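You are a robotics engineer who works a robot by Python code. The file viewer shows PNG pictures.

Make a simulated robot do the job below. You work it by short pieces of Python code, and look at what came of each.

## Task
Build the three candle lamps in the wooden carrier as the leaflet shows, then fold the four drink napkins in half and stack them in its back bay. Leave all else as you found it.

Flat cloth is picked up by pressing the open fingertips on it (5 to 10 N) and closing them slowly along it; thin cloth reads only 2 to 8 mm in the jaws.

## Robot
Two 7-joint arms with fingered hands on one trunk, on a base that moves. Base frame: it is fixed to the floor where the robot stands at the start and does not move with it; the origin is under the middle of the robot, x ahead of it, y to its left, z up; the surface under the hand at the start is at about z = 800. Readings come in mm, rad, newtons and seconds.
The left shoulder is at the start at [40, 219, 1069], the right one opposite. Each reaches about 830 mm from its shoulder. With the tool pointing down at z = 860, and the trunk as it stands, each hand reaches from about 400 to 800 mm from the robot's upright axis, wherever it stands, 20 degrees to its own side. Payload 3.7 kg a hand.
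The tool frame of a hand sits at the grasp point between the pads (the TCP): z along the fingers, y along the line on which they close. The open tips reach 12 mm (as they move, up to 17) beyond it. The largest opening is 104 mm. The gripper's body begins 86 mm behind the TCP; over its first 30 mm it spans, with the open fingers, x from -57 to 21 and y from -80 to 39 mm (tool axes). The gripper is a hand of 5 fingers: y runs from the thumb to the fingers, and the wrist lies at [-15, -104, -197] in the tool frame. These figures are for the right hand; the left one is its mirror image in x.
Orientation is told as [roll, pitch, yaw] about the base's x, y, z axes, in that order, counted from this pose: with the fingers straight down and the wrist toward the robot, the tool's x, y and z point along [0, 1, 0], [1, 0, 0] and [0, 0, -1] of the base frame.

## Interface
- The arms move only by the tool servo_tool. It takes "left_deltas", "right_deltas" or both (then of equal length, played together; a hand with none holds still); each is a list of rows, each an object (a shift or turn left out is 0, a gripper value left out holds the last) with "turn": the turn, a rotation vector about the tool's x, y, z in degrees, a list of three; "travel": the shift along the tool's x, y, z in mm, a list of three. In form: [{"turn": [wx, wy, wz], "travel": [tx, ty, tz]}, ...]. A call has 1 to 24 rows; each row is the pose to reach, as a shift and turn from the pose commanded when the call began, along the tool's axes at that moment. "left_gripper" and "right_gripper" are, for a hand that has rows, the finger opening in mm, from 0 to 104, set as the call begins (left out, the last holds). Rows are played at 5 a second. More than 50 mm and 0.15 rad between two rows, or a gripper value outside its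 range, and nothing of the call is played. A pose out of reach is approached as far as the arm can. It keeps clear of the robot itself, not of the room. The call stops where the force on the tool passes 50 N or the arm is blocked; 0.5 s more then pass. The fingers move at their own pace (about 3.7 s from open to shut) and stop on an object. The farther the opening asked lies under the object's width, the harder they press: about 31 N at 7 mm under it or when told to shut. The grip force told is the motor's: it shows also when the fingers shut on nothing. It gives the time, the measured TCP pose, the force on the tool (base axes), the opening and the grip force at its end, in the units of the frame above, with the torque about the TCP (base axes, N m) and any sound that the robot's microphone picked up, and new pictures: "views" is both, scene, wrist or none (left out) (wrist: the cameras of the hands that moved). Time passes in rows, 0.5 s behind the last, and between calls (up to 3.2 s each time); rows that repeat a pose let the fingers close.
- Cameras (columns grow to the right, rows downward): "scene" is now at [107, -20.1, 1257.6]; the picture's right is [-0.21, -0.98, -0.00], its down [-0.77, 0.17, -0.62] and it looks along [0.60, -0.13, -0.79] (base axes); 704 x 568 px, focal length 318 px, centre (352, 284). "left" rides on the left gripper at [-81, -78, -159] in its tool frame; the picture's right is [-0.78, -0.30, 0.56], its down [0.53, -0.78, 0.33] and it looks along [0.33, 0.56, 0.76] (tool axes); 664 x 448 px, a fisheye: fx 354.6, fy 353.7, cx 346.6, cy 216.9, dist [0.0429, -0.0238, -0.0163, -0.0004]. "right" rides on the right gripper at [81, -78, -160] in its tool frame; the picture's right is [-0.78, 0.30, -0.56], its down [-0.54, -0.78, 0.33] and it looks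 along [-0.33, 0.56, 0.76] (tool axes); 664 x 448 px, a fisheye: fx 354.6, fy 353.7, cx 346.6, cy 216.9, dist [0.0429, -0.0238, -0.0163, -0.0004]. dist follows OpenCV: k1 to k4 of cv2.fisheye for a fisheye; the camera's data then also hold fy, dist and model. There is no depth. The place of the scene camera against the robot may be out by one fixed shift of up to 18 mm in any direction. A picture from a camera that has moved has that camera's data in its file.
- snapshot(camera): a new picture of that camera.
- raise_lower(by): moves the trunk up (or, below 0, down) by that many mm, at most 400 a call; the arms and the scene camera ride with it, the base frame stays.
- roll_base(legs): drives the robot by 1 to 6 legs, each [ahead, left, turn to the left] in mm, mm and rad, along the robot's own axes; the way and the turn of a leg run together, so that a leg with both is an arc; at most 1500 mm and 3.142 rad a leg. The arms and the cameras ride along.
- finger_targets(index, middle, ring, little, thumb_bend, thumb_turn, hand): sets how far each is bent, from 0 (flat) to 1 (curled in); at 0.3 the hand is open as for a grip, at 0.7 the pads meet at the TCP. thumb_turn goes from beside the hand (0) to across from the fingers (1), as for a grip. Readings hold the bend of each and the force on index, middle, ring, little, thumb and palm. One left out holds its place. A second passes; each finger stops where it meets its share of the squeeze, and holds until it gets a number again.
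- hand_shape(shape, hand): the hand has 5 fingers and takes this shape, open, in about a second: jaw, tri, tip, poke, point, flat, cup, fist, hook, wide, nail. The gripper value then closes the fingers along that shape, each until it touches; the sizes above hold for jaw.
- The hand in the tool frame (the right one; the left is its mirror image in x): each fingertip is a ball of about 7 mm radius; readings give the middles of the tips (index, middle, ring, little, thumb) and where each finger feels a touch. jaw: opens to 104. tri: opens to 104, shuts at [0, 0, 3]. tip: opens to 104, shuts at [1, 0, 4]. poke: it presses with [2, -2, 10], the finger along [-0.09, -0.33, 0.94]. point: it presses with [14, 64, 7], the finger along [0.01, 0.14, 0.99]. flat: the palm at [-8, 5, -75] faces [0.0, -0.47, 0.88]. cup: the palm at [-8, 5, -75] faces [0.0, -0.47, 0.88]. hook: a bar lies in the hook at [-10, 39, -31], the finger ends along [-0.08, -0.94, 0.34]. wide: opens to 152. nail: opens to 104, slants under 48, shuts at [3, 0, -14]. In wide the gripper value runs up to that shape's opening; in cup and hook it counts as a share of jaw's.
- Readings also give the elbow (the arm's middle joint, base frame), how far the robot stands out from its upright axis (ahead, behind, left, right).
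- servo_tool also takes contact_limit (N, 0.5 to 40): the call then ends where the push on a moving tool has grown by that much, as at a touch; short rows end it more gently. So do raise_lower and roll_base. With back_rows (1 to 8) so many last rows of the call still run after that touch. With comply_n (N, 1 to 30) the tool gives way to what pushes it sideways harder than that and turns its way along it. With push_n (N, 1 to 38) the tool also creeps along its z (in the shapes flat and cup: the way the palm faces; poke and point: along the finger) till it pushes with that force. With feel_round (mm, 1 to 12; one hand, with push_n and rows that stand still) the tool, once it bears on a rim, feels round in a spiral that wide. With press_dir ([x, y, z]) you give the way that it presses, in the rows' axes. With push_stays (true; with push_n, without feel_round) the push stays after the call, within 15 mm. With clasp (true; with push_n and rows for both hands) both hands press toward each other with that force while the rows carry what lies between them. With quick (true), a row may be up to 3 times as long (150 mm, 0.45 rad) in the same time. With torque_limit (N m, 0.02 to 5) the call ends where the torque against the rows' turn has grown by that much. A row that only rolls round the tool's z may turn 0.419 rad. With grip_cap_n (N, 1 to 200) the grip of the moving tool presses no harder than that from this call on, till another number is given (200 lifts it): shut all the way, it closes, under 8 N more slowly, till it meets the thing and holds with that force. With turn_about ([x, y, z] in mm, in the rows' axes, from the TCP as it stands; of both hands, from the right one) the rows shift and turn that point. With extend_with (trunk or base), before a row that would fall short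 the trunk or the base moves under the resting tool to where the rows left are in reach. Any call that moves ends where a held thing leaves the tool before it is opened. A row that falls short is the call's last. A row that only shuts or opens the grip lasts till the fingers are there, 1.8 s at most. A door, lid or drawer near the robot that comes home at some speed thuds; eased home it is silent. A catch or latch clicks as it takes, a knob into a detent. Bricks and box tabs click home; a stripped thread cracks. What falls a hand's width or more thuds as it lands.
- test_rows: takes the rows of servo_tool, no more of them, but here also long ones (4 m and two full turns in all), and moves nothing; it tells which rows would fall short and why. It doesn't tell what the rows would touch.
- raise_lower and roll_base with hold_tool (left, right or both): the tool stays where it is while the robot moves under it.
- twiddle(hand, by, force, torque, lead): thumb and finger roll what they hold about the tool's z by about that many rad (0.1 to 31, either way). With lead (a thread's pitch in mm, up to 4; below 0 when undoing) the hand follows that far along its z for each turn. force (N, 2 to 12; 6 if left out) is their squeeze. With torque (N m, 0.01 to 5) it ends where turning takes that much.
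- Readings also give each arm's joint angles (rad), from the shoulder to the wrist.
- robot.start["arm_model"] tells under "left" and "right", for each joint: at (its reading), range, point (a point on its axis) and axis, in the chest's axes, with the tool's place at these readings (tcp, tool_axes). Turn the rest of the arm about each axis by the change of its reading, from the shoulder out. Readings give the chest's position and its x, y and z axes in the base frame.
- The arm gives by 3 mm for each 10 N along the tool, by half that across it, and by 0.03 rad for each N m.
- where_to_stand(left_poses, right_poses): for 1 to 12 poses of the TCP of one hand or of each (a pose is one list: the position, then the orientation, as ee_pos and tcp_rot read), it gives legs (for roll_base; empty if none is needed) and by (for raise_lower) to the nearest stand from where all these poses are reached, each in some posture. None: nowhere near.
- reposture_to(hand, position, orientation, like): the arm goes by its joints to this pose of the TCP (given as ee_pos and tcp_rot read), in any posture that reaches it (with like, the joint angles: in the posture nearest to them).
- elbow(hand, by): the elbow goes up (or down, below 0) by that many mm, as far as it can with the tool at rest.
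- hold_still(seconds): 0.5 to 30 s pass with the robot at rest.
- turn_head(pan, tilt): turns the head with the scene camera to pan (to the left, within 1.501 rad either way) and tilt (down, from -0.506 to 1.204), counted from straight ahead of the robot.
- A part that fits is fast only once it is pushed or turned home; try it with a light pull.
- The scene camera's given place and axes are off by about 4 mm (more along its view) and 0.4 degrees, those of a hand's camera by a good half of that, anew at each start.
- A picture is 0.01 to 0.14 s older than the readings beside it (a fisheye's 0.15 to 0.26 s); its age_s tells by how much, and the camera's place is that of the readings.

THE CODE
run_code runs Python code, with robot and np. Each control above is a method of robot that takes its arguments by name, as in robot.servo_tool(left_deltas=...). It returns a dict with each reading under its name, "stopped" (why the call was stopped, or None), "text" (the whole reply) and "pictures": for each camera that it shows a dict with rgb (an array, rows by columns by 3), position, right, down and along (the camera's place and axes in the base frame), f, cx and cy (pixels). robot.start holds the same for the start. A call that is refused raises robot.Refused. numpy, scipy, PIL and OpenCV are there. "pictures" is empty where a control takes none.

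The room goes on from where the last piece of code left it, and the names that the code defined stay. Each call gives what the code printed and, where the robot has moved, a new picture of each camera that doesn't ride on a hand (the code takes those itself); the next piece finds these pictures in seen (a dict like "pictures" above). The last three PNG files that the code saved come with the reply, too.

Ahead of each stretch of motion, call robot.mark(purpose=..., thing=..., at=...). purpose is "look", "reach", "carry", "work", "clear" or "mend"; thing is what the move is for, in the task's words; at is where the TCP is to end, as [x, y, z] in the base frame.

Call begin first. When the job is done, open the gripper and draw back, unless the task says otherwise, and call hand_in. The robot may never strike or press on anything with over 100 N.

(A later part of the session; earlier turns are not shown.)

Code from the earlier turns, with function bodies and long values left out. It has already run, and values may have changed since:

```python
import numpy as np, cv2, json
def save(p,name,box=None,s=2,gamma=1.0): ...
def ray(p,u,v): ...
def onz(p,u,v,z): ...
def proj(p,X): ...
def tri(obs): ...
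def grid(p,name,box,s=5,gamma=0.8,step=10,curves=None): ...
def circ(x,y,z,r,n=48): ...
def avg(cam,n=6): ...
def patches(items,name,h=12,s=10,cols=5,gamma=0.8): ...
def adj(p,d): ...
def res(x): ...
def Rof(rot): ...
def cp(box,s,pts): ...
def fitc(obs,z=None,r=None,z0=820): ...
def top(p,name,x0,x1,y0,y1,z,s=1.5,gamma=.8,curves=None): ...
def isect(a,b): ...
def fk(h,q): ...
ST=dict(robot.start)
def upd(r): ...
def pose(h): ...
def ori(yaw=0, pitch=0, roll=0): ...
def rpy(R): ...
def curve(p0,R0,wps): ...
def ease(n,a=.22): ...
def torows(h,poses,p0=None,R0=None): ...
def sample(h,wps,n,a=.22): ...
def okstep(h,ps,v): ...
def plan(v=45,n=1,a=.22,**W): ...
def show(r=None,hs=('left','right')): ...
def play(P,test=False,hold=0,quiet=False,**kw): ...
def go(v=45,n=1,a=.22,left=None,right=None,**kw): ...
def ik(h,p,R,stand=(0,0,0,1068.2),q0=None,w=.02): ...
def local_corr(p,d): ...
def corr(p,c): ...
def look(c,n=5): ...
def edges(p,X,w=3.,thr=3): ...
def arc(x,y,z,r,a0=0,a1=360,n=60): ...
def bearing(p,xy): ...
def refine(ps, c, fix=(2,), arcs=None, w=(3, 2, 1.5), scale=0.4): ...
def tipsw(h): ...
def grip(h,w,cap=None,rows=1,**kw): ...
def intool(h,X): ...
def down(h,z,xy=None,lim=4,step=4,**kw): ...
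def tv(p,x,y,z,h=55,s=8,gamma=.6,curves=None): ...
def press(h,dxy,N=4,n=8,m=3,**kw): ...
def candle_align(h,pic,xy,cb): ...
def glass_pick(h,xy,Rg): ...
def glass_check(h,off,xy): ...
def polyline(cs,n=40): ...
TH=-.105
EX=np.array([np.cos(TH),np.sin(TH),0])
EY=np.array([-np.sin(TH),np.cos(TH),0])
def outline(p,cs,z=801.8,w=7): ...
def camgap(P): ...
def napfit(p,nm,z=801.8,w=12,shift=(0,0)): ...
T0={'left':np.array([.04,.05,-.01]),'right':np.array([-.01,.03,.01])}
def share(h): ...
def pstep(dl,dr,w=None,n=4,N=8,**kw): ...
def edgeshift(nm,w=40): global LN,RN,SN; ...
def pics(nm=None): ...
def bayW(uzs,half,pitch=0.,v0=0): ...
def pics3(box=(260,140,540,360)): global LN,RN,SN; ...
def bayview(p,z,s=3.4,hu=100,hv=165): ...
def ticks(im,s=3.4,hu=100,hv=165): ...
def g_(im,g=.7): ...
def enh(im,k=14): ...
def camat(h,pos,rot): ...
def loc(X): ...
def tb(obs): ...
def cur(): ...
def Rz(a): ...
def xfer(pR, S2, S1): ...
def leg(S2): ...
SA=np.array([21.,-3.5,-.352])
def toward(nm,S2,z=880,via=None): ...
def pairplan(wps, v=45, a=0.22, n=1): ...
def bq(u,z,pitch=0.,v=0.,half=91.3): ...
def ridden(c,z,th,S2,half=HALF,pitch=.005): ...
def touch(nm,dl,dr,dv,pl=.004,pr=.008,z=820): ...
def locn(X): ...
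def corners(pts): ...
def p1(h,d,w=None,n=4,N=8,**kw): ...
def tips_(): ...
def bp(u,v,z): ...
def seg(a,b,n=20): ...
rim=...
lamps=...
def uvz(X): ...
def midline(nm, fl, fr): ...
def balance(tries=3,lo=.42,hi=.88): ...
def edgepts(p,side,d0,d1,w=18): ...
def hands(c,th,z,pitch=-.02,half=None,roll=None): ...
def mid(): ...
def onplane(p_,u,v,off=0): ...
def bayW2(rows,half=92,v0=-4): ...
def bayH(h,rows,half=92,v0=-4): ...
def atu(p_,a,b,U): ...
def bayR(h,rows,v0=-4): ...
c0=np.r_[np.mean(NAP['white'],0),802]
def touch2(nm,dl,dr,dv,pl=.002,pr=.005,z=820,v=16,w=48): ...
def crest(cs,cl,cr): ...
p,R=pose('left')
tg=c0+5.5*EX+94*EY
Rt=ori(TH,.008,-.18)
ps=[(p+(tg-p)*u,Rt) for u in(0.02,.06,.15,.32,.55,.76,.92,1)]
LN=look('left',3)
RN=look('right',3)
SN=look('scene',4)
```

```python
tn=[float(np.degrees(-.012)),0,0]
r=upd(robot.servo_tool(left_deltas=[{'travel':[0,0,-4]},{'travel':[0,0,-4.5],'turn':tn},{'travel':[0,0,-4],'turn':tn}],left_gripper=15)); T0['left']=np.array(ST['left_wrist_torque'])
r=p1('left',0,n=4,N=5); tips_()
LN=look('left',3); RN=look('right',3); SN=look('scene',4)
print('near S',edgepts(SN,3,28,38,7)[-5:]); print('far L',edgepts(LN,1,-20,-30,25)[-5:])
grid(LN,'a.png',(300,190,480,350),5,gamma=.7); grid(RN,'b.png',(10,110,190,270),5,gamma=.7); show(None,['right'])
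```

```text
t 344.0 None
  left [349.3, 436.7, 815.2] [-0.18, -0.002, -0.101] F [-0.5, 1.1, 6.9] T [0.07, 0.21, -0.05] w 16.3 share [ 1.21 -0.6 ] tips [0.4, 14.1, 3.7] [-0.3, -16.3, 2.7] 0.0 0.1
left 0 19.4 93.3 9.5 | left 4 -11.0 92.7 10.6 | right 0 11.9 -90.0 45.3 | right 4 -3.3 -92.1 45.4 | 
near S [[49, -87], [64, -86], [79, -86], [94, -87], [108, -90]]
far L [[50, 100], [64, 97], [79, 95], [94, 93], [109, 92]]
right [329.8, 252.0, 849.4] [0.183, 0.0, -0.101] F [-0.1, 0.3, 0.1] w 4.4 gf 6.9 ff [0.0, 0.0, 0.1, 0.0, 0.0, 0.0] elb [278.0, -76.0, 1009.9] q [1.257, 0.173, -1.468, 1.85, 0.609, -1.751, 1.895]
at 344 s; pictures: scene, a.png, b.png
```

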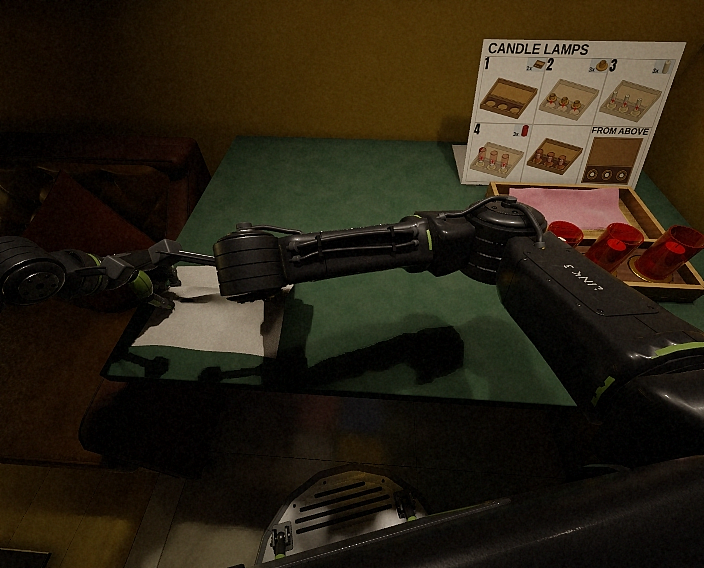

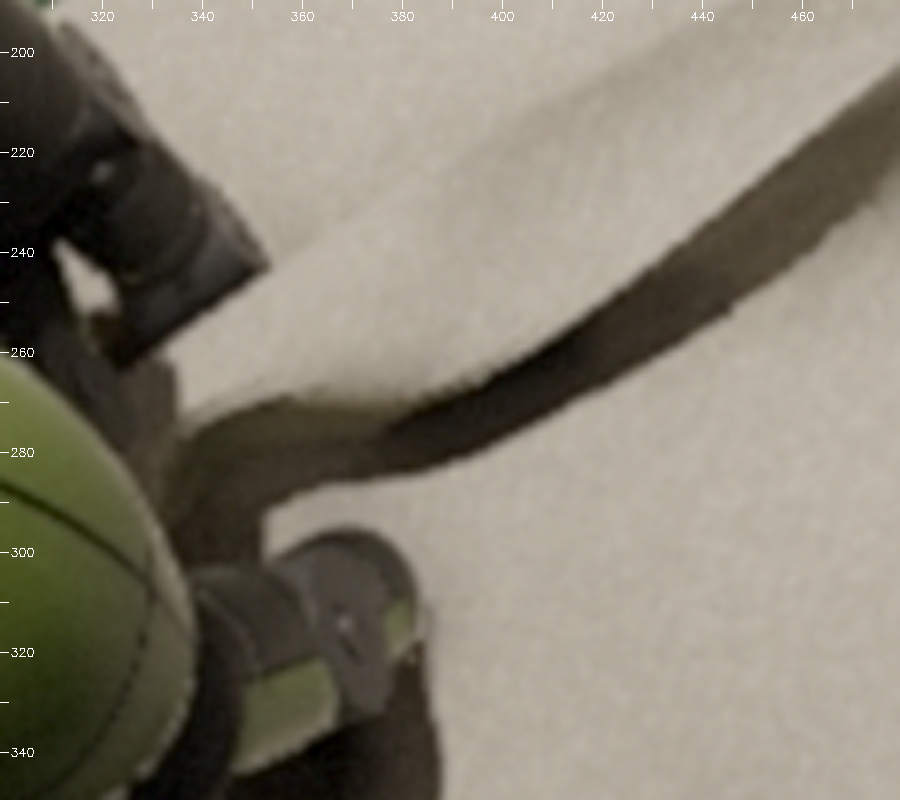

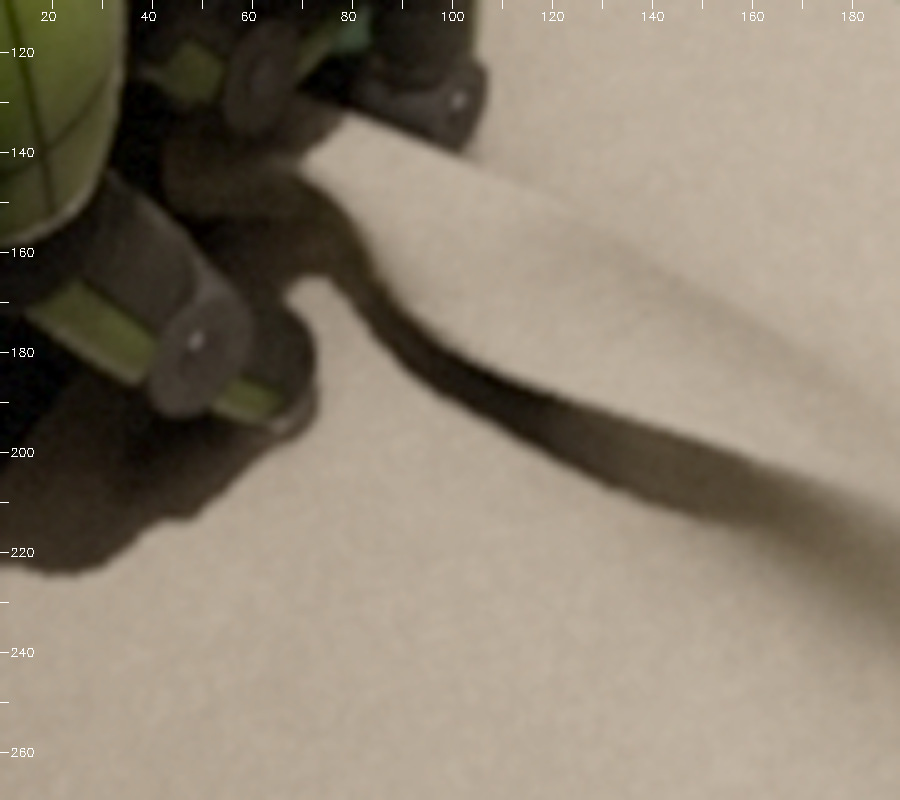

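```python
r=p1('left',.004,w=0,n=6,N=5); tips_()
LN=look('left',3); RN=look('right',3); SN=look('scene',4)
print('near S',edgepts(SN,3,30,42,7)); print('far L',edgepts(LN,1,-20,-32,25))
grid(LN,'a.png',(300,190,480,350),5,gamma=.7); grid(RN,'b.png',(10,110,190,270),5,gamma=.7); show()
```

```text
t 345.7 None
  left [350.2, 436.4, 814.6] [-0.181, -0.002, -0.101] F [1.0, 0.3, 4.1] T [0.02, 0.07, -0.03] w 0.0 share [0.81 1.  ] tips [-2.2, 4.2, 4.1] [0.4, -10.2, 3.6] 0.0 0.3
left 0 10.4 90.4 9.0 | left 4 -4.0 93.0 9.0 | right 0 11.9 -90.1 45.4 | right 4 -3.2 -92.2 45.5 | 
near S [[-115, -92], [-100, -90], [-85, -89], [-70, -89], [-55, -88], [-41, -88], [-26, -89], [-11, -89], [4, -89], [19, -88], [34, -87], [48, -86], [63, -86], [78, -85], [93, -86], [107, -90]]
far L [[-113, 102], [-98, 101], [-84, 100], [-69, 101], [-54, 102], [-39, 103], [-24, 105], [-9, 105], [5, 104], [20, 102], [35, 100], [49, 97], [64, 94], [79, 91], [94, 89], [108, 87]]
left [350.2, 436.4, 814.6] [-0.181, -0.002, -0.101] F [1.0, 0.3, 4.1] w 0.0 gf 15.3 ff [0.0, 0.0, 0.0, 0.0, 0.3, 0.1] elb [-7.8, 626.0, 1055.8] q [1.251, 1.086, -1.482, 1.813, 1.196, -0.768, 0.585]
right [329.8, 251.9, 849.5] [0.183, 0.0, -0.101] F [-0.1, 0.6, 0.0] w 4.4 gf 7.0 ff [0.1, 0.0, 0.1, 0.0, 0.1, 0.0] elb [278.0, -76.0, 1009.9] q [1.257, 0.173, -1.468, 1.85, 0.609, -1.752, 1.895]
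at 346 s; pictures: scene, a.png, b.png
```

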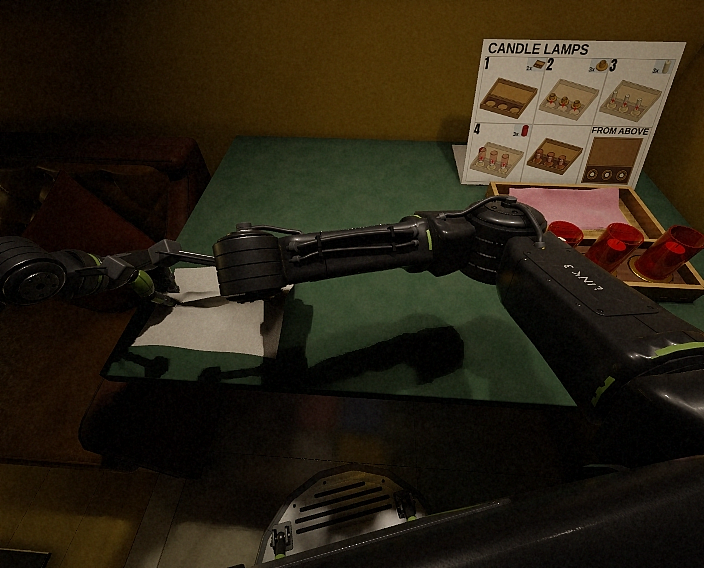

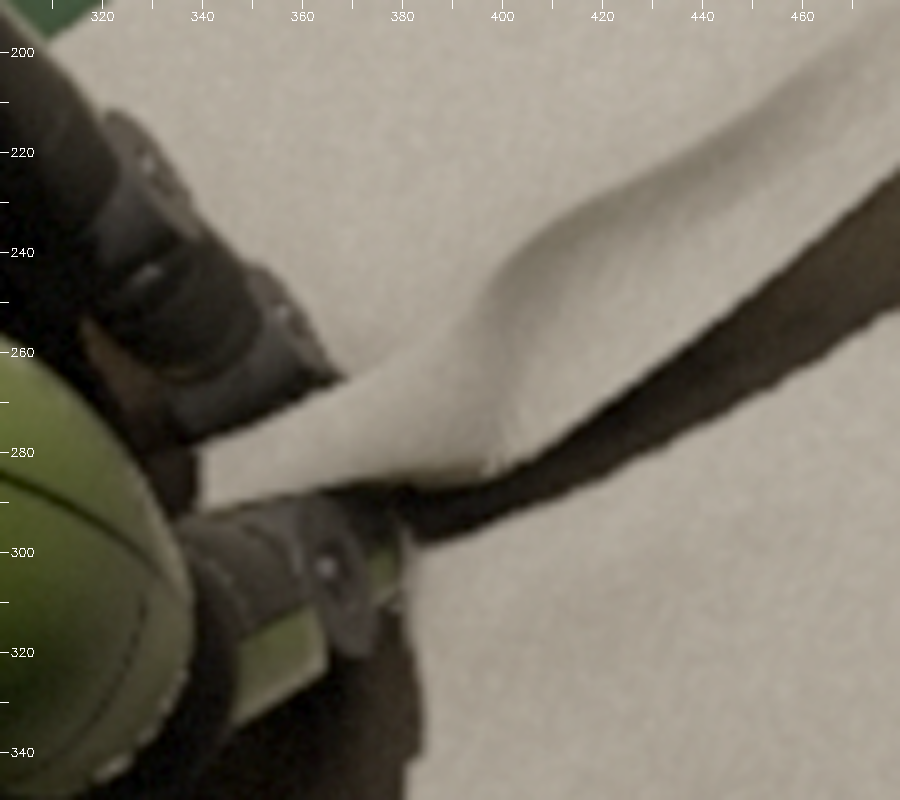

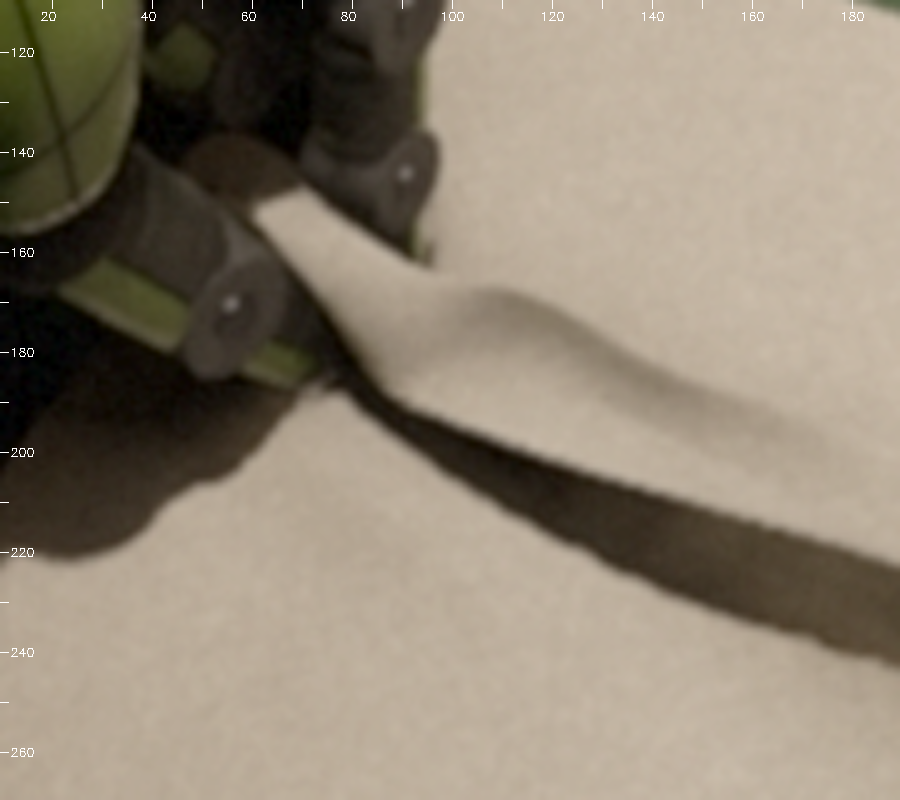

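```python
pl,Rl=pose('left'); pr,Rr=pose('right')
robot.mark(purpose='carry',thing='drink napkin',at=[float(pl[0]),float(pl[1]),860.])
dz=[2,5,10,18,28,39,47]; dr=[0,1,5,12,22,33,41]
r=play({'left':[(pl+[0,0,d],Rl) for d in dz],'right':[(pr+[0,0,d],Rr) for d in dr]})
tips_(); LN=look('left',3); RN=look('right',3); pics()
```

```text
stopped: None t 347.5 
left [349.1, 435.9, 860.4] [-0.181, -0.002, -0.101] F [0.0, 0.0, 0.0] w 0.0 gf 14.7 ff [0.1, 0.0, 0.1, 0.0, 0.0, 0.1] elb [-10.9, 630.1, 1071.0] q [1.326, 1.108, -1.436, 1.857, 1.271, -0.869, 0.572]
right [329.7, 251.8, 890.4] [0.183, 0.0, -0.103] F [0.1, 0.2, 0.1] w 4.4 gf 7.2 ff [0.1, 0.0, 0.1, 0.0, 0.0, 0.1] elb [287.0, -73.0, 1045.0] q [1.368, 0.171, -1.45, 1.871, 0.728, -1.782, 1.916]
left 0 9.4 89.9 54.9 | left 4 -5.0 92.4 54.8 | right 0 11.9 -90.2 86.3 | right 4 -3.3 -92.3 86.4 |
at 348 s; pictures: scene, a.png, b.png
```

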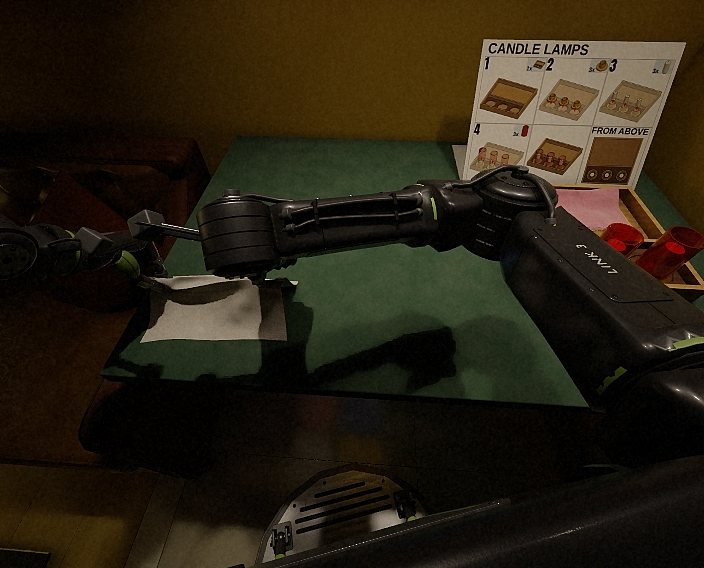

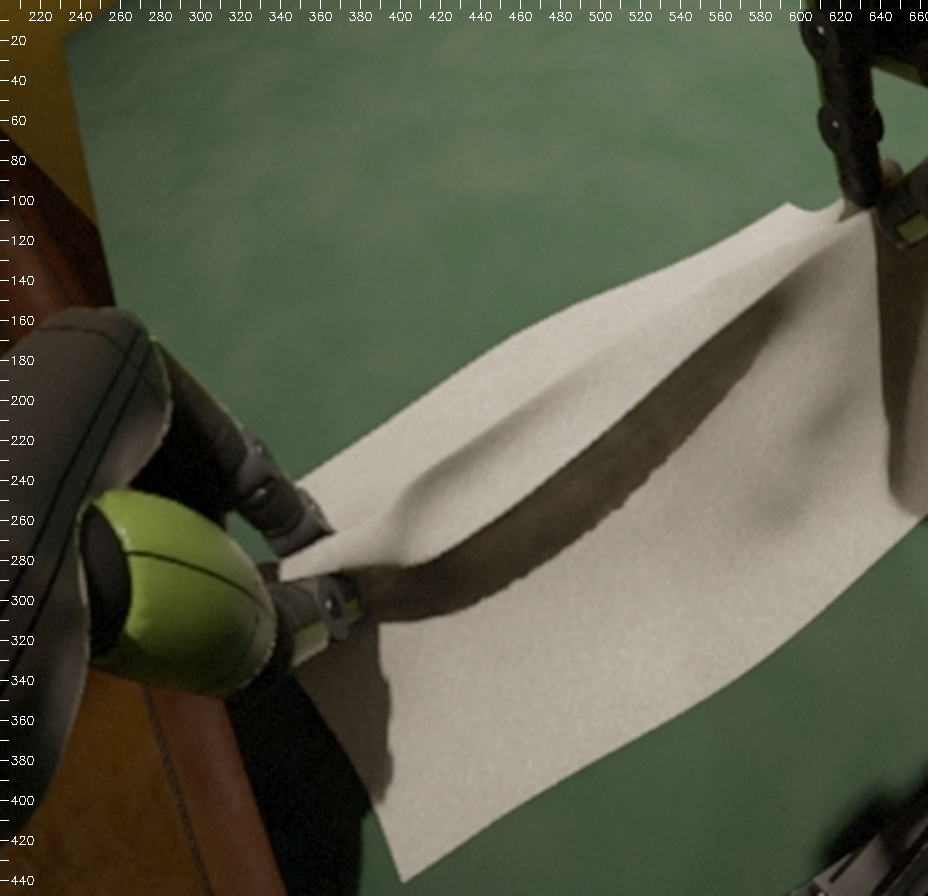

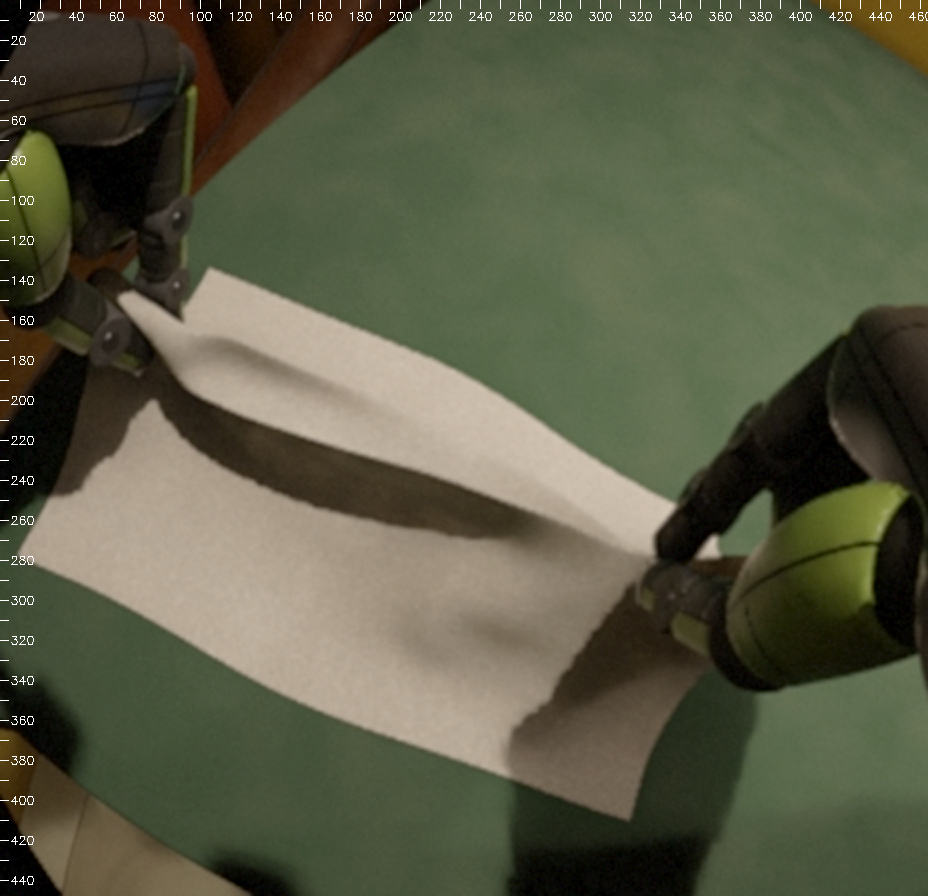

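```python
OFFS={'left':(3.,-30.),'right':(0.,0.)}
m,th,hf=mid(); print(m,th,hf)
P=pairplan([(m[0],m[1],935,th,0,92.2),(m[0]+12,m[1]-10,972,th+.04,0,92.2),(383,308,986,0.08,0,92.2)],v=24)
print(camgap(P)); t=play(P,test=True)
if 'every row' in t['text']:
    robot.mark(purpose='carry',thing='drink napkin',at=[float(x) for x in P['left'][-1][0]])
    r=play(P)
    if not r['stopped'] and ST['right_gripper_width']>1.5:
        robot.mark(purpose='carry',thing='drink napkin',at=[590.,-5.,956.])
        r=upd(robot.roll_base(legs=[leg(SA)])); show(r); print(cur(),mid())
    SN=look('scene',5); LN=look('left',3); RN=look('right',3)
    grid(SN,'c.png',(120,150,520,330),3,gamma=.55,curves=rim+lamps); grid(RN,'b.png',(0,0,664,448),2,gamma=.6,curves=rim+lamps); grid(SN,'a.png',(280,160,460,280),7,gamma=.6)
```

```text
[337.91 344.   890.4 ] -0.08878477607661528 92.56583901740765
[89. 88. 88. 88. 88. 88. 88. 88.]
8 rows: every row is in reach
left fingertips at the last pose, as now bent (base frame): [[383.0, 397.0, 951.0], [375.0, 419.0, 1011.0], [373.0, 437.0, 1015.0], [370.0, 448.0, 1018.0], [369.0, 399.0, 952.0]]
right fingertips at the last pose, as now bent (base frame): [[396.0, 219.0, 983.0], [390.0, 197.0, 1043.0], [389.0, 179.0, 1046.0], [389.0, 166.0, 1049.0], [382.0, 215.0, 984.0]]
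stopped: None t 349.7 
left [379.1, 399.3, 955.9] [-0.18, 0.005, 0.077] F [0.0, 0.2, -0.1] w 0.0 gf 15.7 ff [0.0, 0.1, 0.1, 0.2, 0.0, 0.1] elb [35.9, 611.8, 1104.0] q [1.538, 0.958, -1.386, 1.859, 1.239, -1.162, 0.888]
right [391.1, 216.0, 986.6] [0.185, 0.0, 0.08] F [-0.1, 0.4, 0.1] w 4.4 gf 5.8 ff [0.1, 0.0, 0.1, 0.0, 0.0, 0.0] elb [290.9, -133.8, 1129.0] q [1.634, 0.365, -1.407, 1.803, 1.025, -1.555, 1.581]
stopped: None t 352.3 
left [587.1, -3.9, 954.7] [-0.177, 0.002, -0.471] F [0.3, -0.1, 0.6] w 0.0 gf 15.0 ff [0.1, 0.0, 0.1, 0.0, 0.0, 0.0] elb [405.0, 355.8, 1103.0] q [1.536, 0.96, -1.388, 1.862, 1.232, -1.162, 0.89]
right [500.9, -167.2, 985.8] [0.178, 0.002, -0.471] F [0.1, 0.3, 0.1] w 4.4 gf 6.7 ff [0.1, 0.1, 0.1, 0.0, 0.0, 0.1] elb [235.1, -413.1, 1128.8] q [1.635, 0.361, -1.408, 1.799, 1.026, -1.562, 1.58]
[22.   -3.6  -0.35] (array([542.66, -84.87, 985.25]), np.float64(-0.4694413707828366), np.float64(92.31746403533475))
at 354 s; pictures: scene, c.png, b.png, a.png
```

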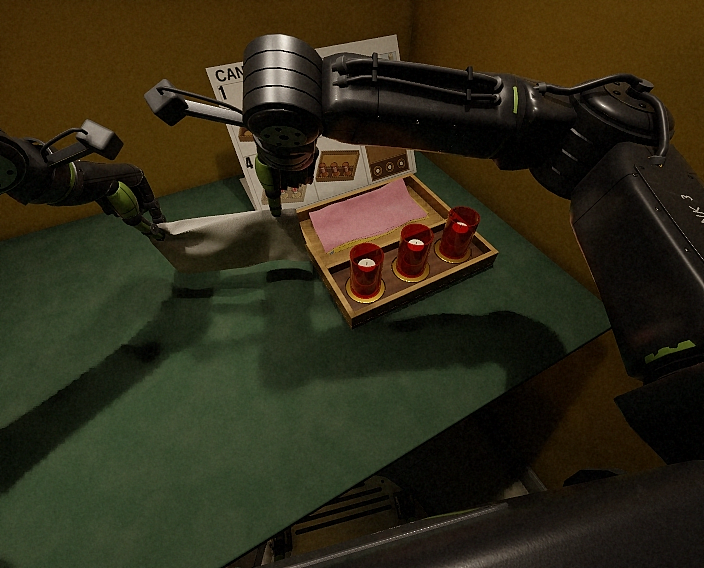

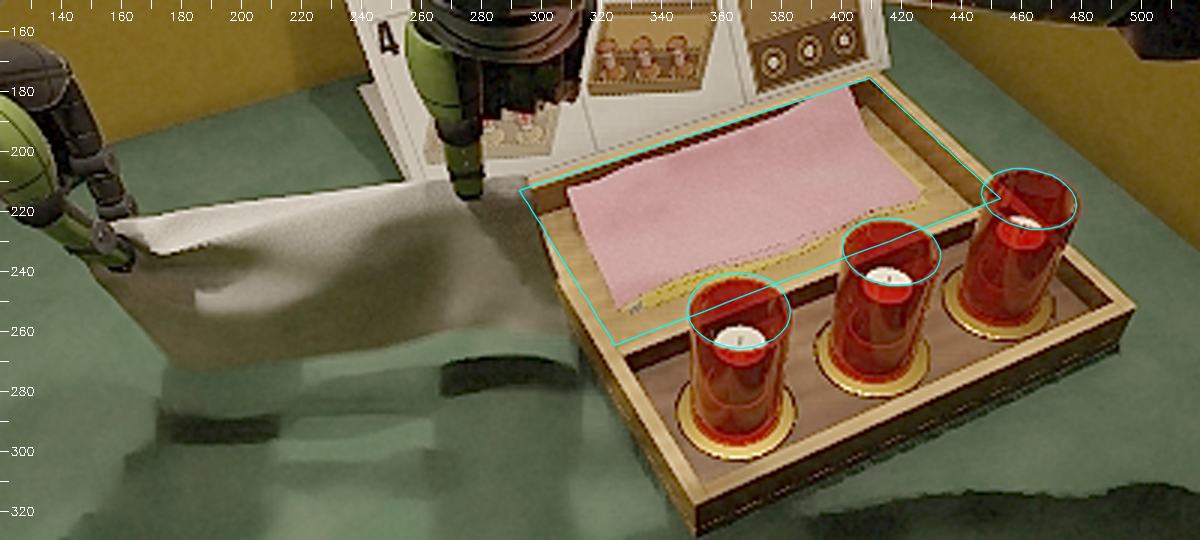

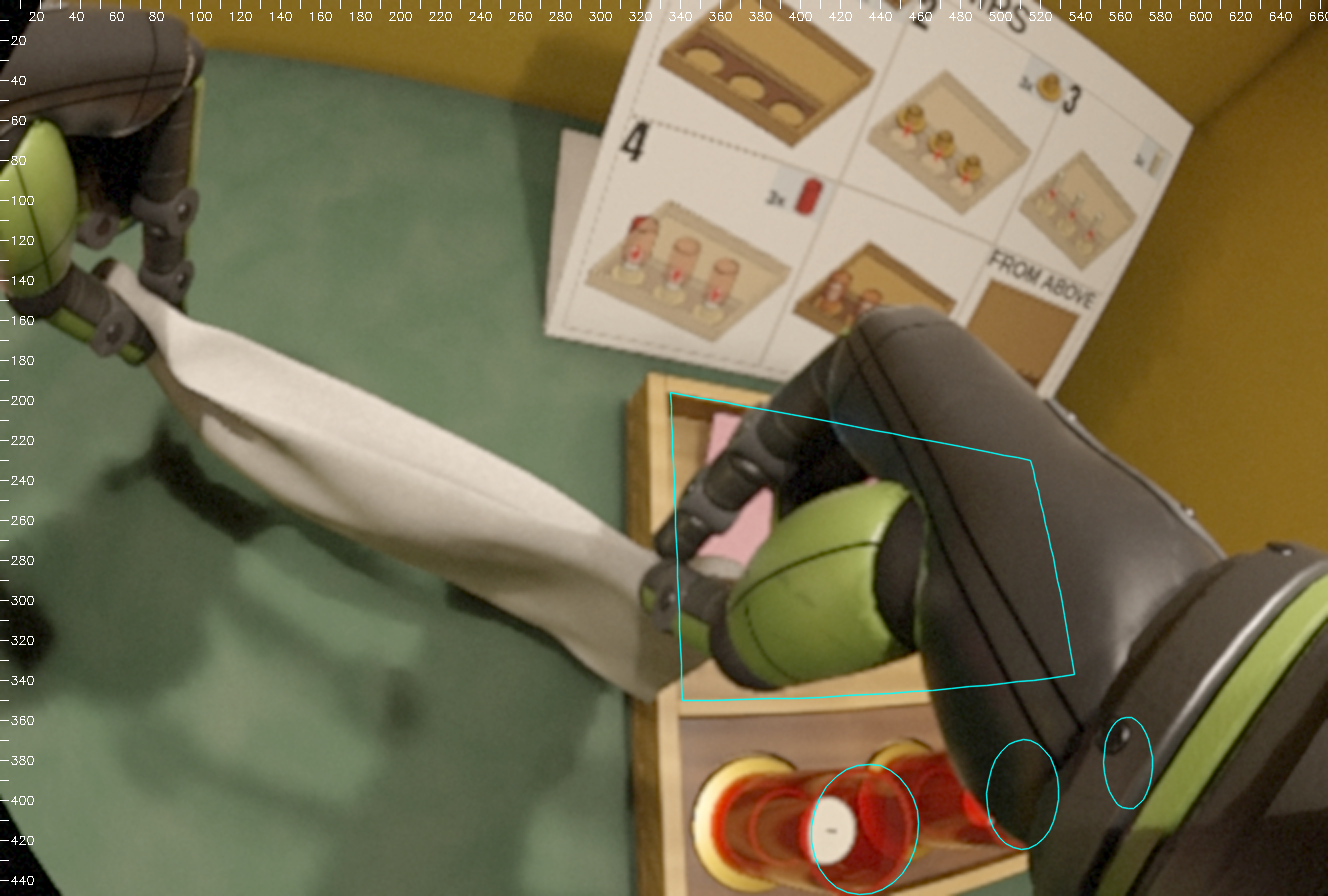

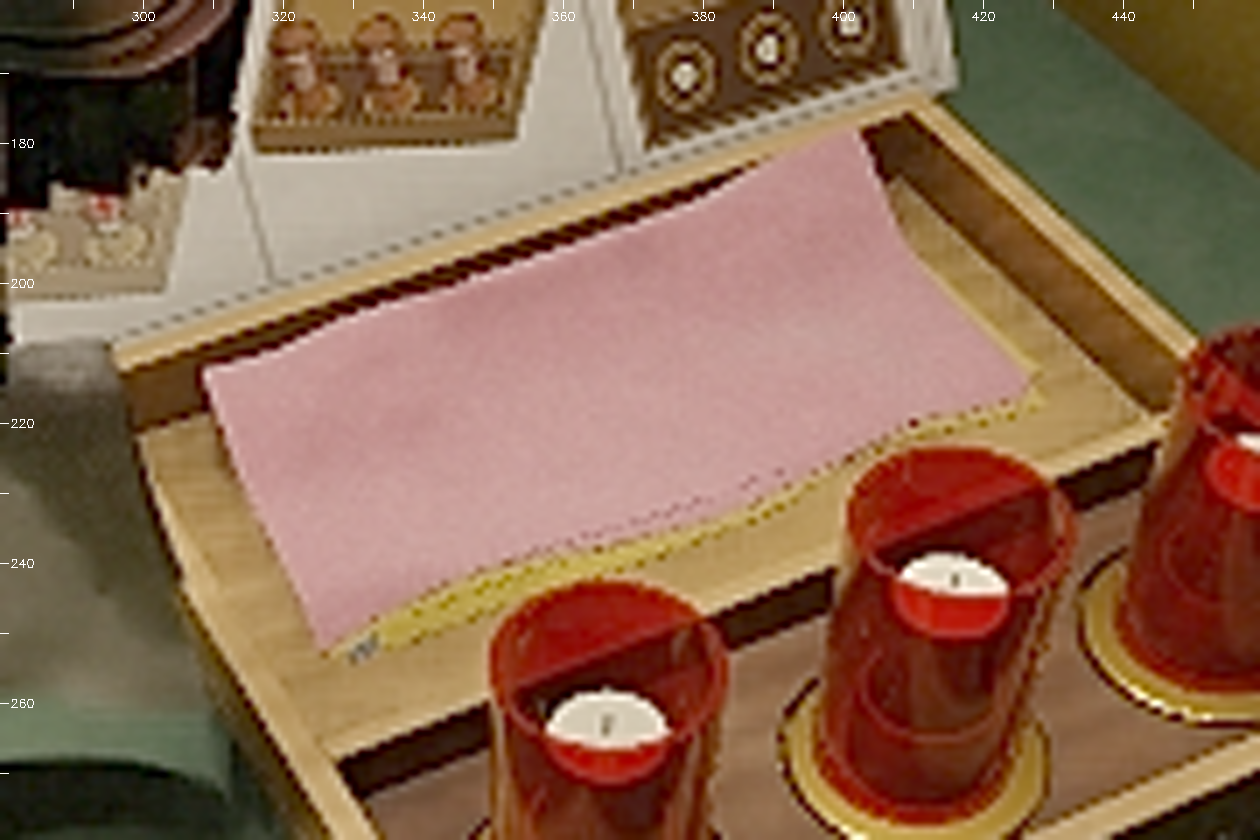

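```python
for uv in[(178,272),(200,272),(240,267),(270,259),(308,261)]: print(uv,onplane(SN,*uv))
for uv in[(324.5,252.5),(360,238),(395,226),(427,214)]: print('pink front',uvz(onz(SN,*uv,819)))
P=pairplan([(548,-125,988,-.28,0,92.2),bq(-20,988,0,185,92.2),bq(-36,986,0,70,92.2),bq(-46,974,0,2,92.2),bq(-53,952,0,-2,92.2)],v=28)
q=np.array(ST['right_joint angles']); out=[]
for p,R in P['right'][::2]+P['right'][-1:]:
    s=ik('right',p,R,(*cur(),ST['chest position'][2]),q); q=s['q']; out.append(s['elbow'].tolist())
print(out); print(camgap(P)); t=play(P,test=True)
```

```text
(178, 272) (np.float64(104.7), np.float64(852.2))
(200, 272) (np.float64(67.8), np.float64(847.9))
(240, 267) (np.float64(-4.9), np.float64(853.3))
(270, 259) (np.float64(-61.7), np.float64(868.5))
(308, 261) (np.float64(-127.8), np.float64(855.9))
pink front [-37. 130. 819.]
pink front [-33.2  46.5 819. ]
pink front [-35.5 -38.6 819. ]
pink front [ -34.8 -123.7  819. ]
[[235.0, -417.0, 1127.0], [224.0, -431.0, 1124.0], [205.0, -452.0, 1117.0], [183.0, -470.0, 1109.0], [160.0, -487.0, 1105.0], [137.0, -501.0, 1103.0], [117.0, -511.0, 1100.0], [101.0, -517.0, 1096.0], [91.0, -521.0, 1090.0], [87.0, -522.0, 1086.0]]
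[88. 88. 88. 88. 88. 88. 88. 88. 88. 88. 88. 88. 88. 88. 88. 88. 88. 88.]
18 rows: every row is in reach
left fingertips at the last pose, as now bent (base frame): [[506.0, -291.0, 918.0], [501.0, -269.0, 978.0], [502.0, -251.0, 982.0], [501.0, -239.0, 985.0], [493.0, -288.0, 919.0]]
right fingertips at the last pose, as now bent (base frame): [[489.0, -470.0, 949.0], [479.0, -490.0, 1009.0], [476.0, -508.0, 1012.0], [474.0, -520.0, 1015.0], [475.0, -471.0, 950.0]]
at 354 s; pictures: scene
```

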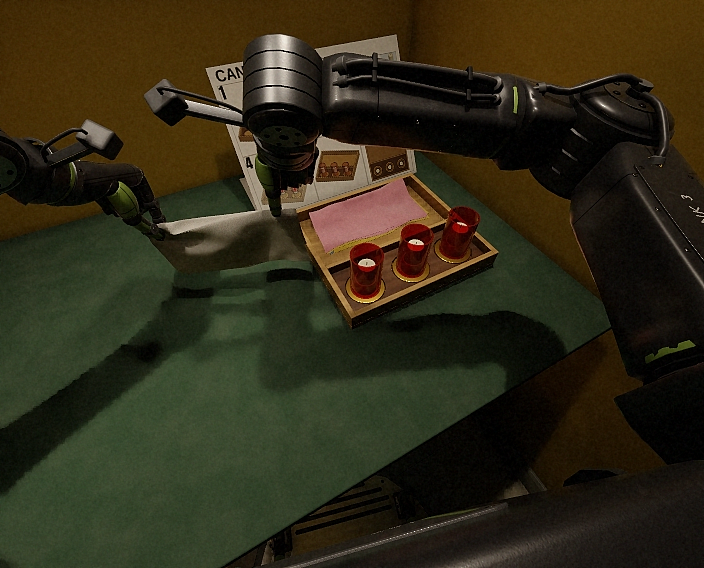

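```python
robot.mark(purpose='carry',thing='drink napkin',at=[float(x) for x in P['left'][-1][0]])
r=play(P)
SN=look('scene',4); LN=look('left',3); RN=look('right',3)
grid(SN,'c.png',(240,130,520,320),4,gamma=.55); grid(RN,'b.png',(0,0,464,448),2,gamma=.6,curves=rim); grid(LN,'a.png',(200,0,664,448),2,gamma=.6,curves=rim)
```

```text
stopped: None t 358.5 
left [503.3, -288.7, 922.0] [-0.18, 0.0, -0.094] F [0.1, -0.2, 0.4] w 0.0 gf 14.8 ff [0.1, 0.1, 0.0, 0.1, 0.1, 0.0] elb [424.9, 66.0, 1100.1] q [1.546, 0.01, -1.51, 1.381, 0.876, -1.503, 1.689]
right [483.9, -472.0, 951.6] [0.18, -0.004, -0.089] F [0.6, 0.5, 0.4] w 4.4 gf 6.7 ff [0.1, 0.1, 0.0, 0.0, 0.0, 0.0] elb [85.1, -520.9, 1085.3] q [1.435, 0.948, -1.232, 1.433, 1.48, -1.112, 0.255]
at 359 s; pictures: scene, c.png, b.png, a.png
```

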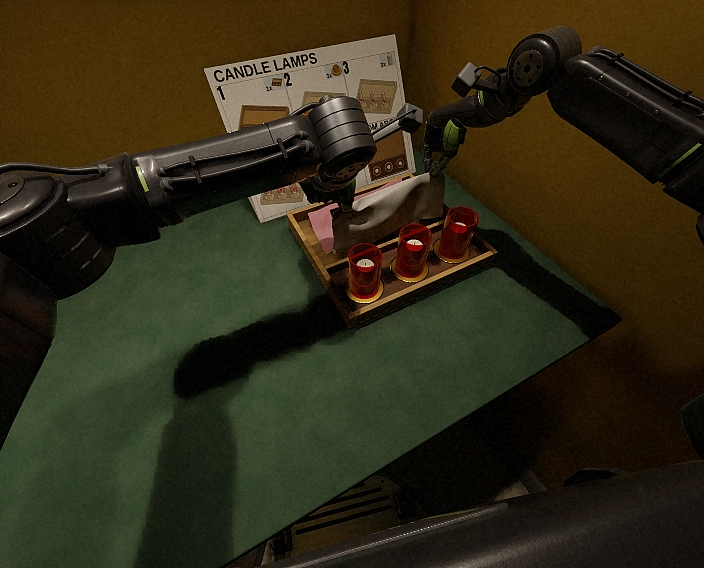

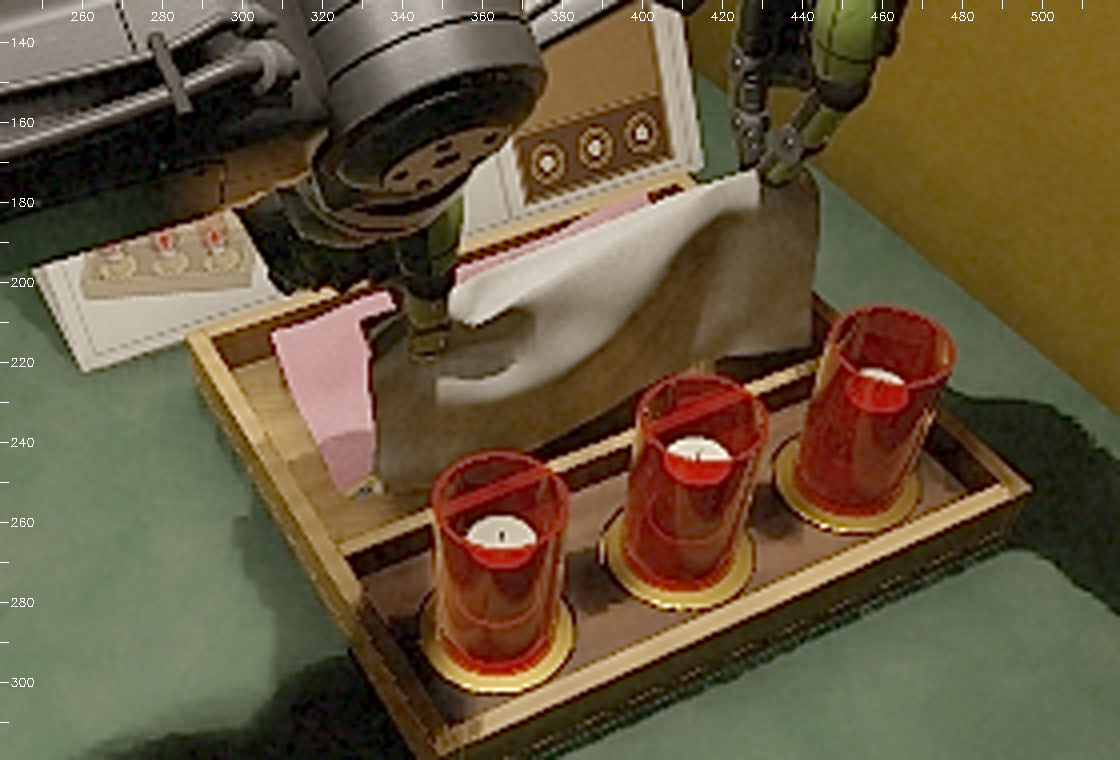

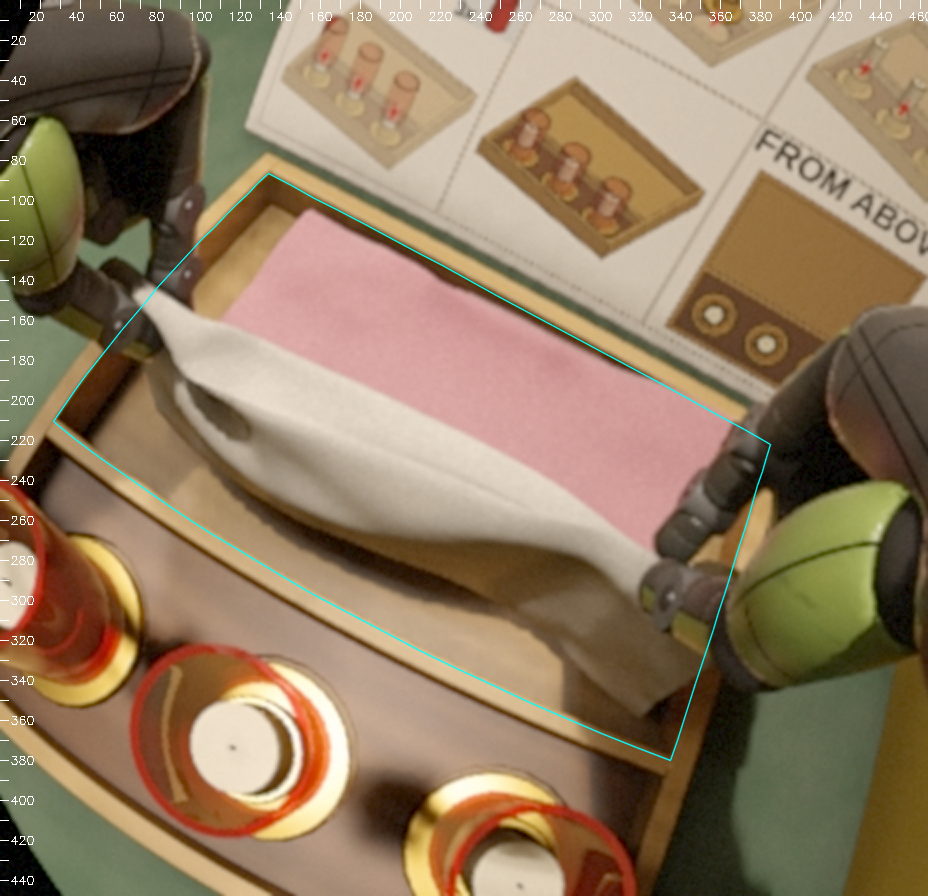

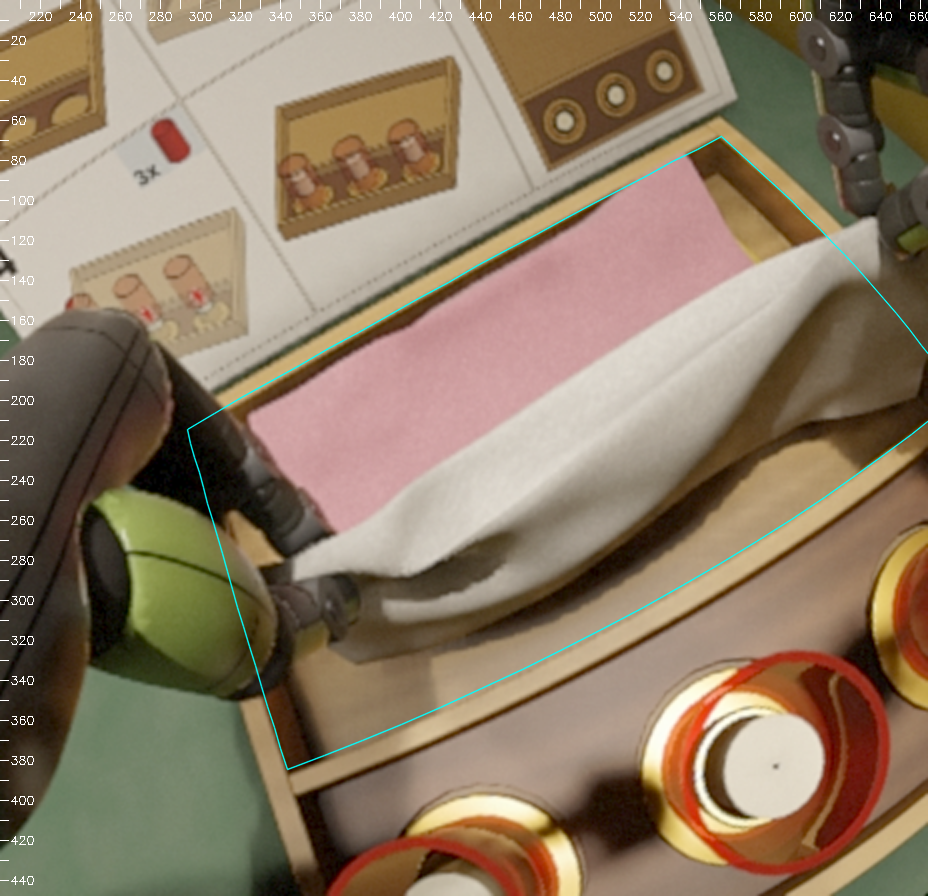

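```python
for a,b in[((659,199),(322,358)),((378,331),(79,207))]:
    X,e=tri([(LN,*a),(RN,*b)]); print(uvz(X),e)
W=bayW2([(-36,939,0,3,-31),(-16,926,0,1,-30),(4,911,.02,-4,-28),(24,893,.05,-11,-24),(44,873,.07,-20,-18),(60,859,.08,-28,-12)],half=92,v0=1)
P=plan(9,**W); t=play(P,test=True)
if 'every row' in t['text']:
    robot.mark(purpose='work',thing='drink napkin',at=[float(x) for x in W['left'][-1][0]])
    r=play(P)
    SN=look('scene',4); LN=look('left',3); RN=look('right',3)
    grid(SN,'c.png',(240,130,520,320),4,gamma=.55); grid(RN,'b.png',(0,0,464,448),2,gamma=.6); grid(LN,'a.png',(200,0,664,448),2,gamma=.6)
```

```text
[ -72.9 -134.3  837.2] [1.8 1.8]
[-51.3 114.8 824.2] [0.7 0.7]
20 rows: every row is in reach
left fingertips at the last pose, as now bent (base frame): [[588.0, -295.0, 843.0], [587.0, -273.0, 903.0], [588.0, -255.0, 907.0], [587.0, -243.0, 910.0], [574.0, -292.0, 845.0]]
right fingertips at the last pose, as now bent (base frame): [[601.0, -477.0, 856.0], [596.0, -497.0, 916.0], [592.0, -515.0, 920.0], [591.0, -527.0, 922.0], [587.0, -477.0, 858.0]]
stopped: None t 363.6 
left [584.5, -292.3, 846.5] [-0.18, 0.079, -0.087] F [0.2, -0.1, 0.2] w 0.0 gf 15.2 ff [0.0, 0.0, 0.1, 0.0, 0.0, 0.0] elb [414.0, 49.0, 1062.9] q [1.433, -0.052, -1.531, 0.946, 0.908, -1.229, 1.433]
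right [595.3, -479.1, 859.3] [0.18, 0.08, -0.087] F [0.3, 0.7, 0.1] w 4.4 gf 6.5 ff [0.0, 0.0, 0.0, 0.0, 0.0, 0.0] elb [221.1, -426.9, 1065.0] q [1.414, 0.419, -1.246, 0.543, 1.539, -1.044, -0.169]
at 364 s; pictures: scene, c.png, b.png, a.png
```

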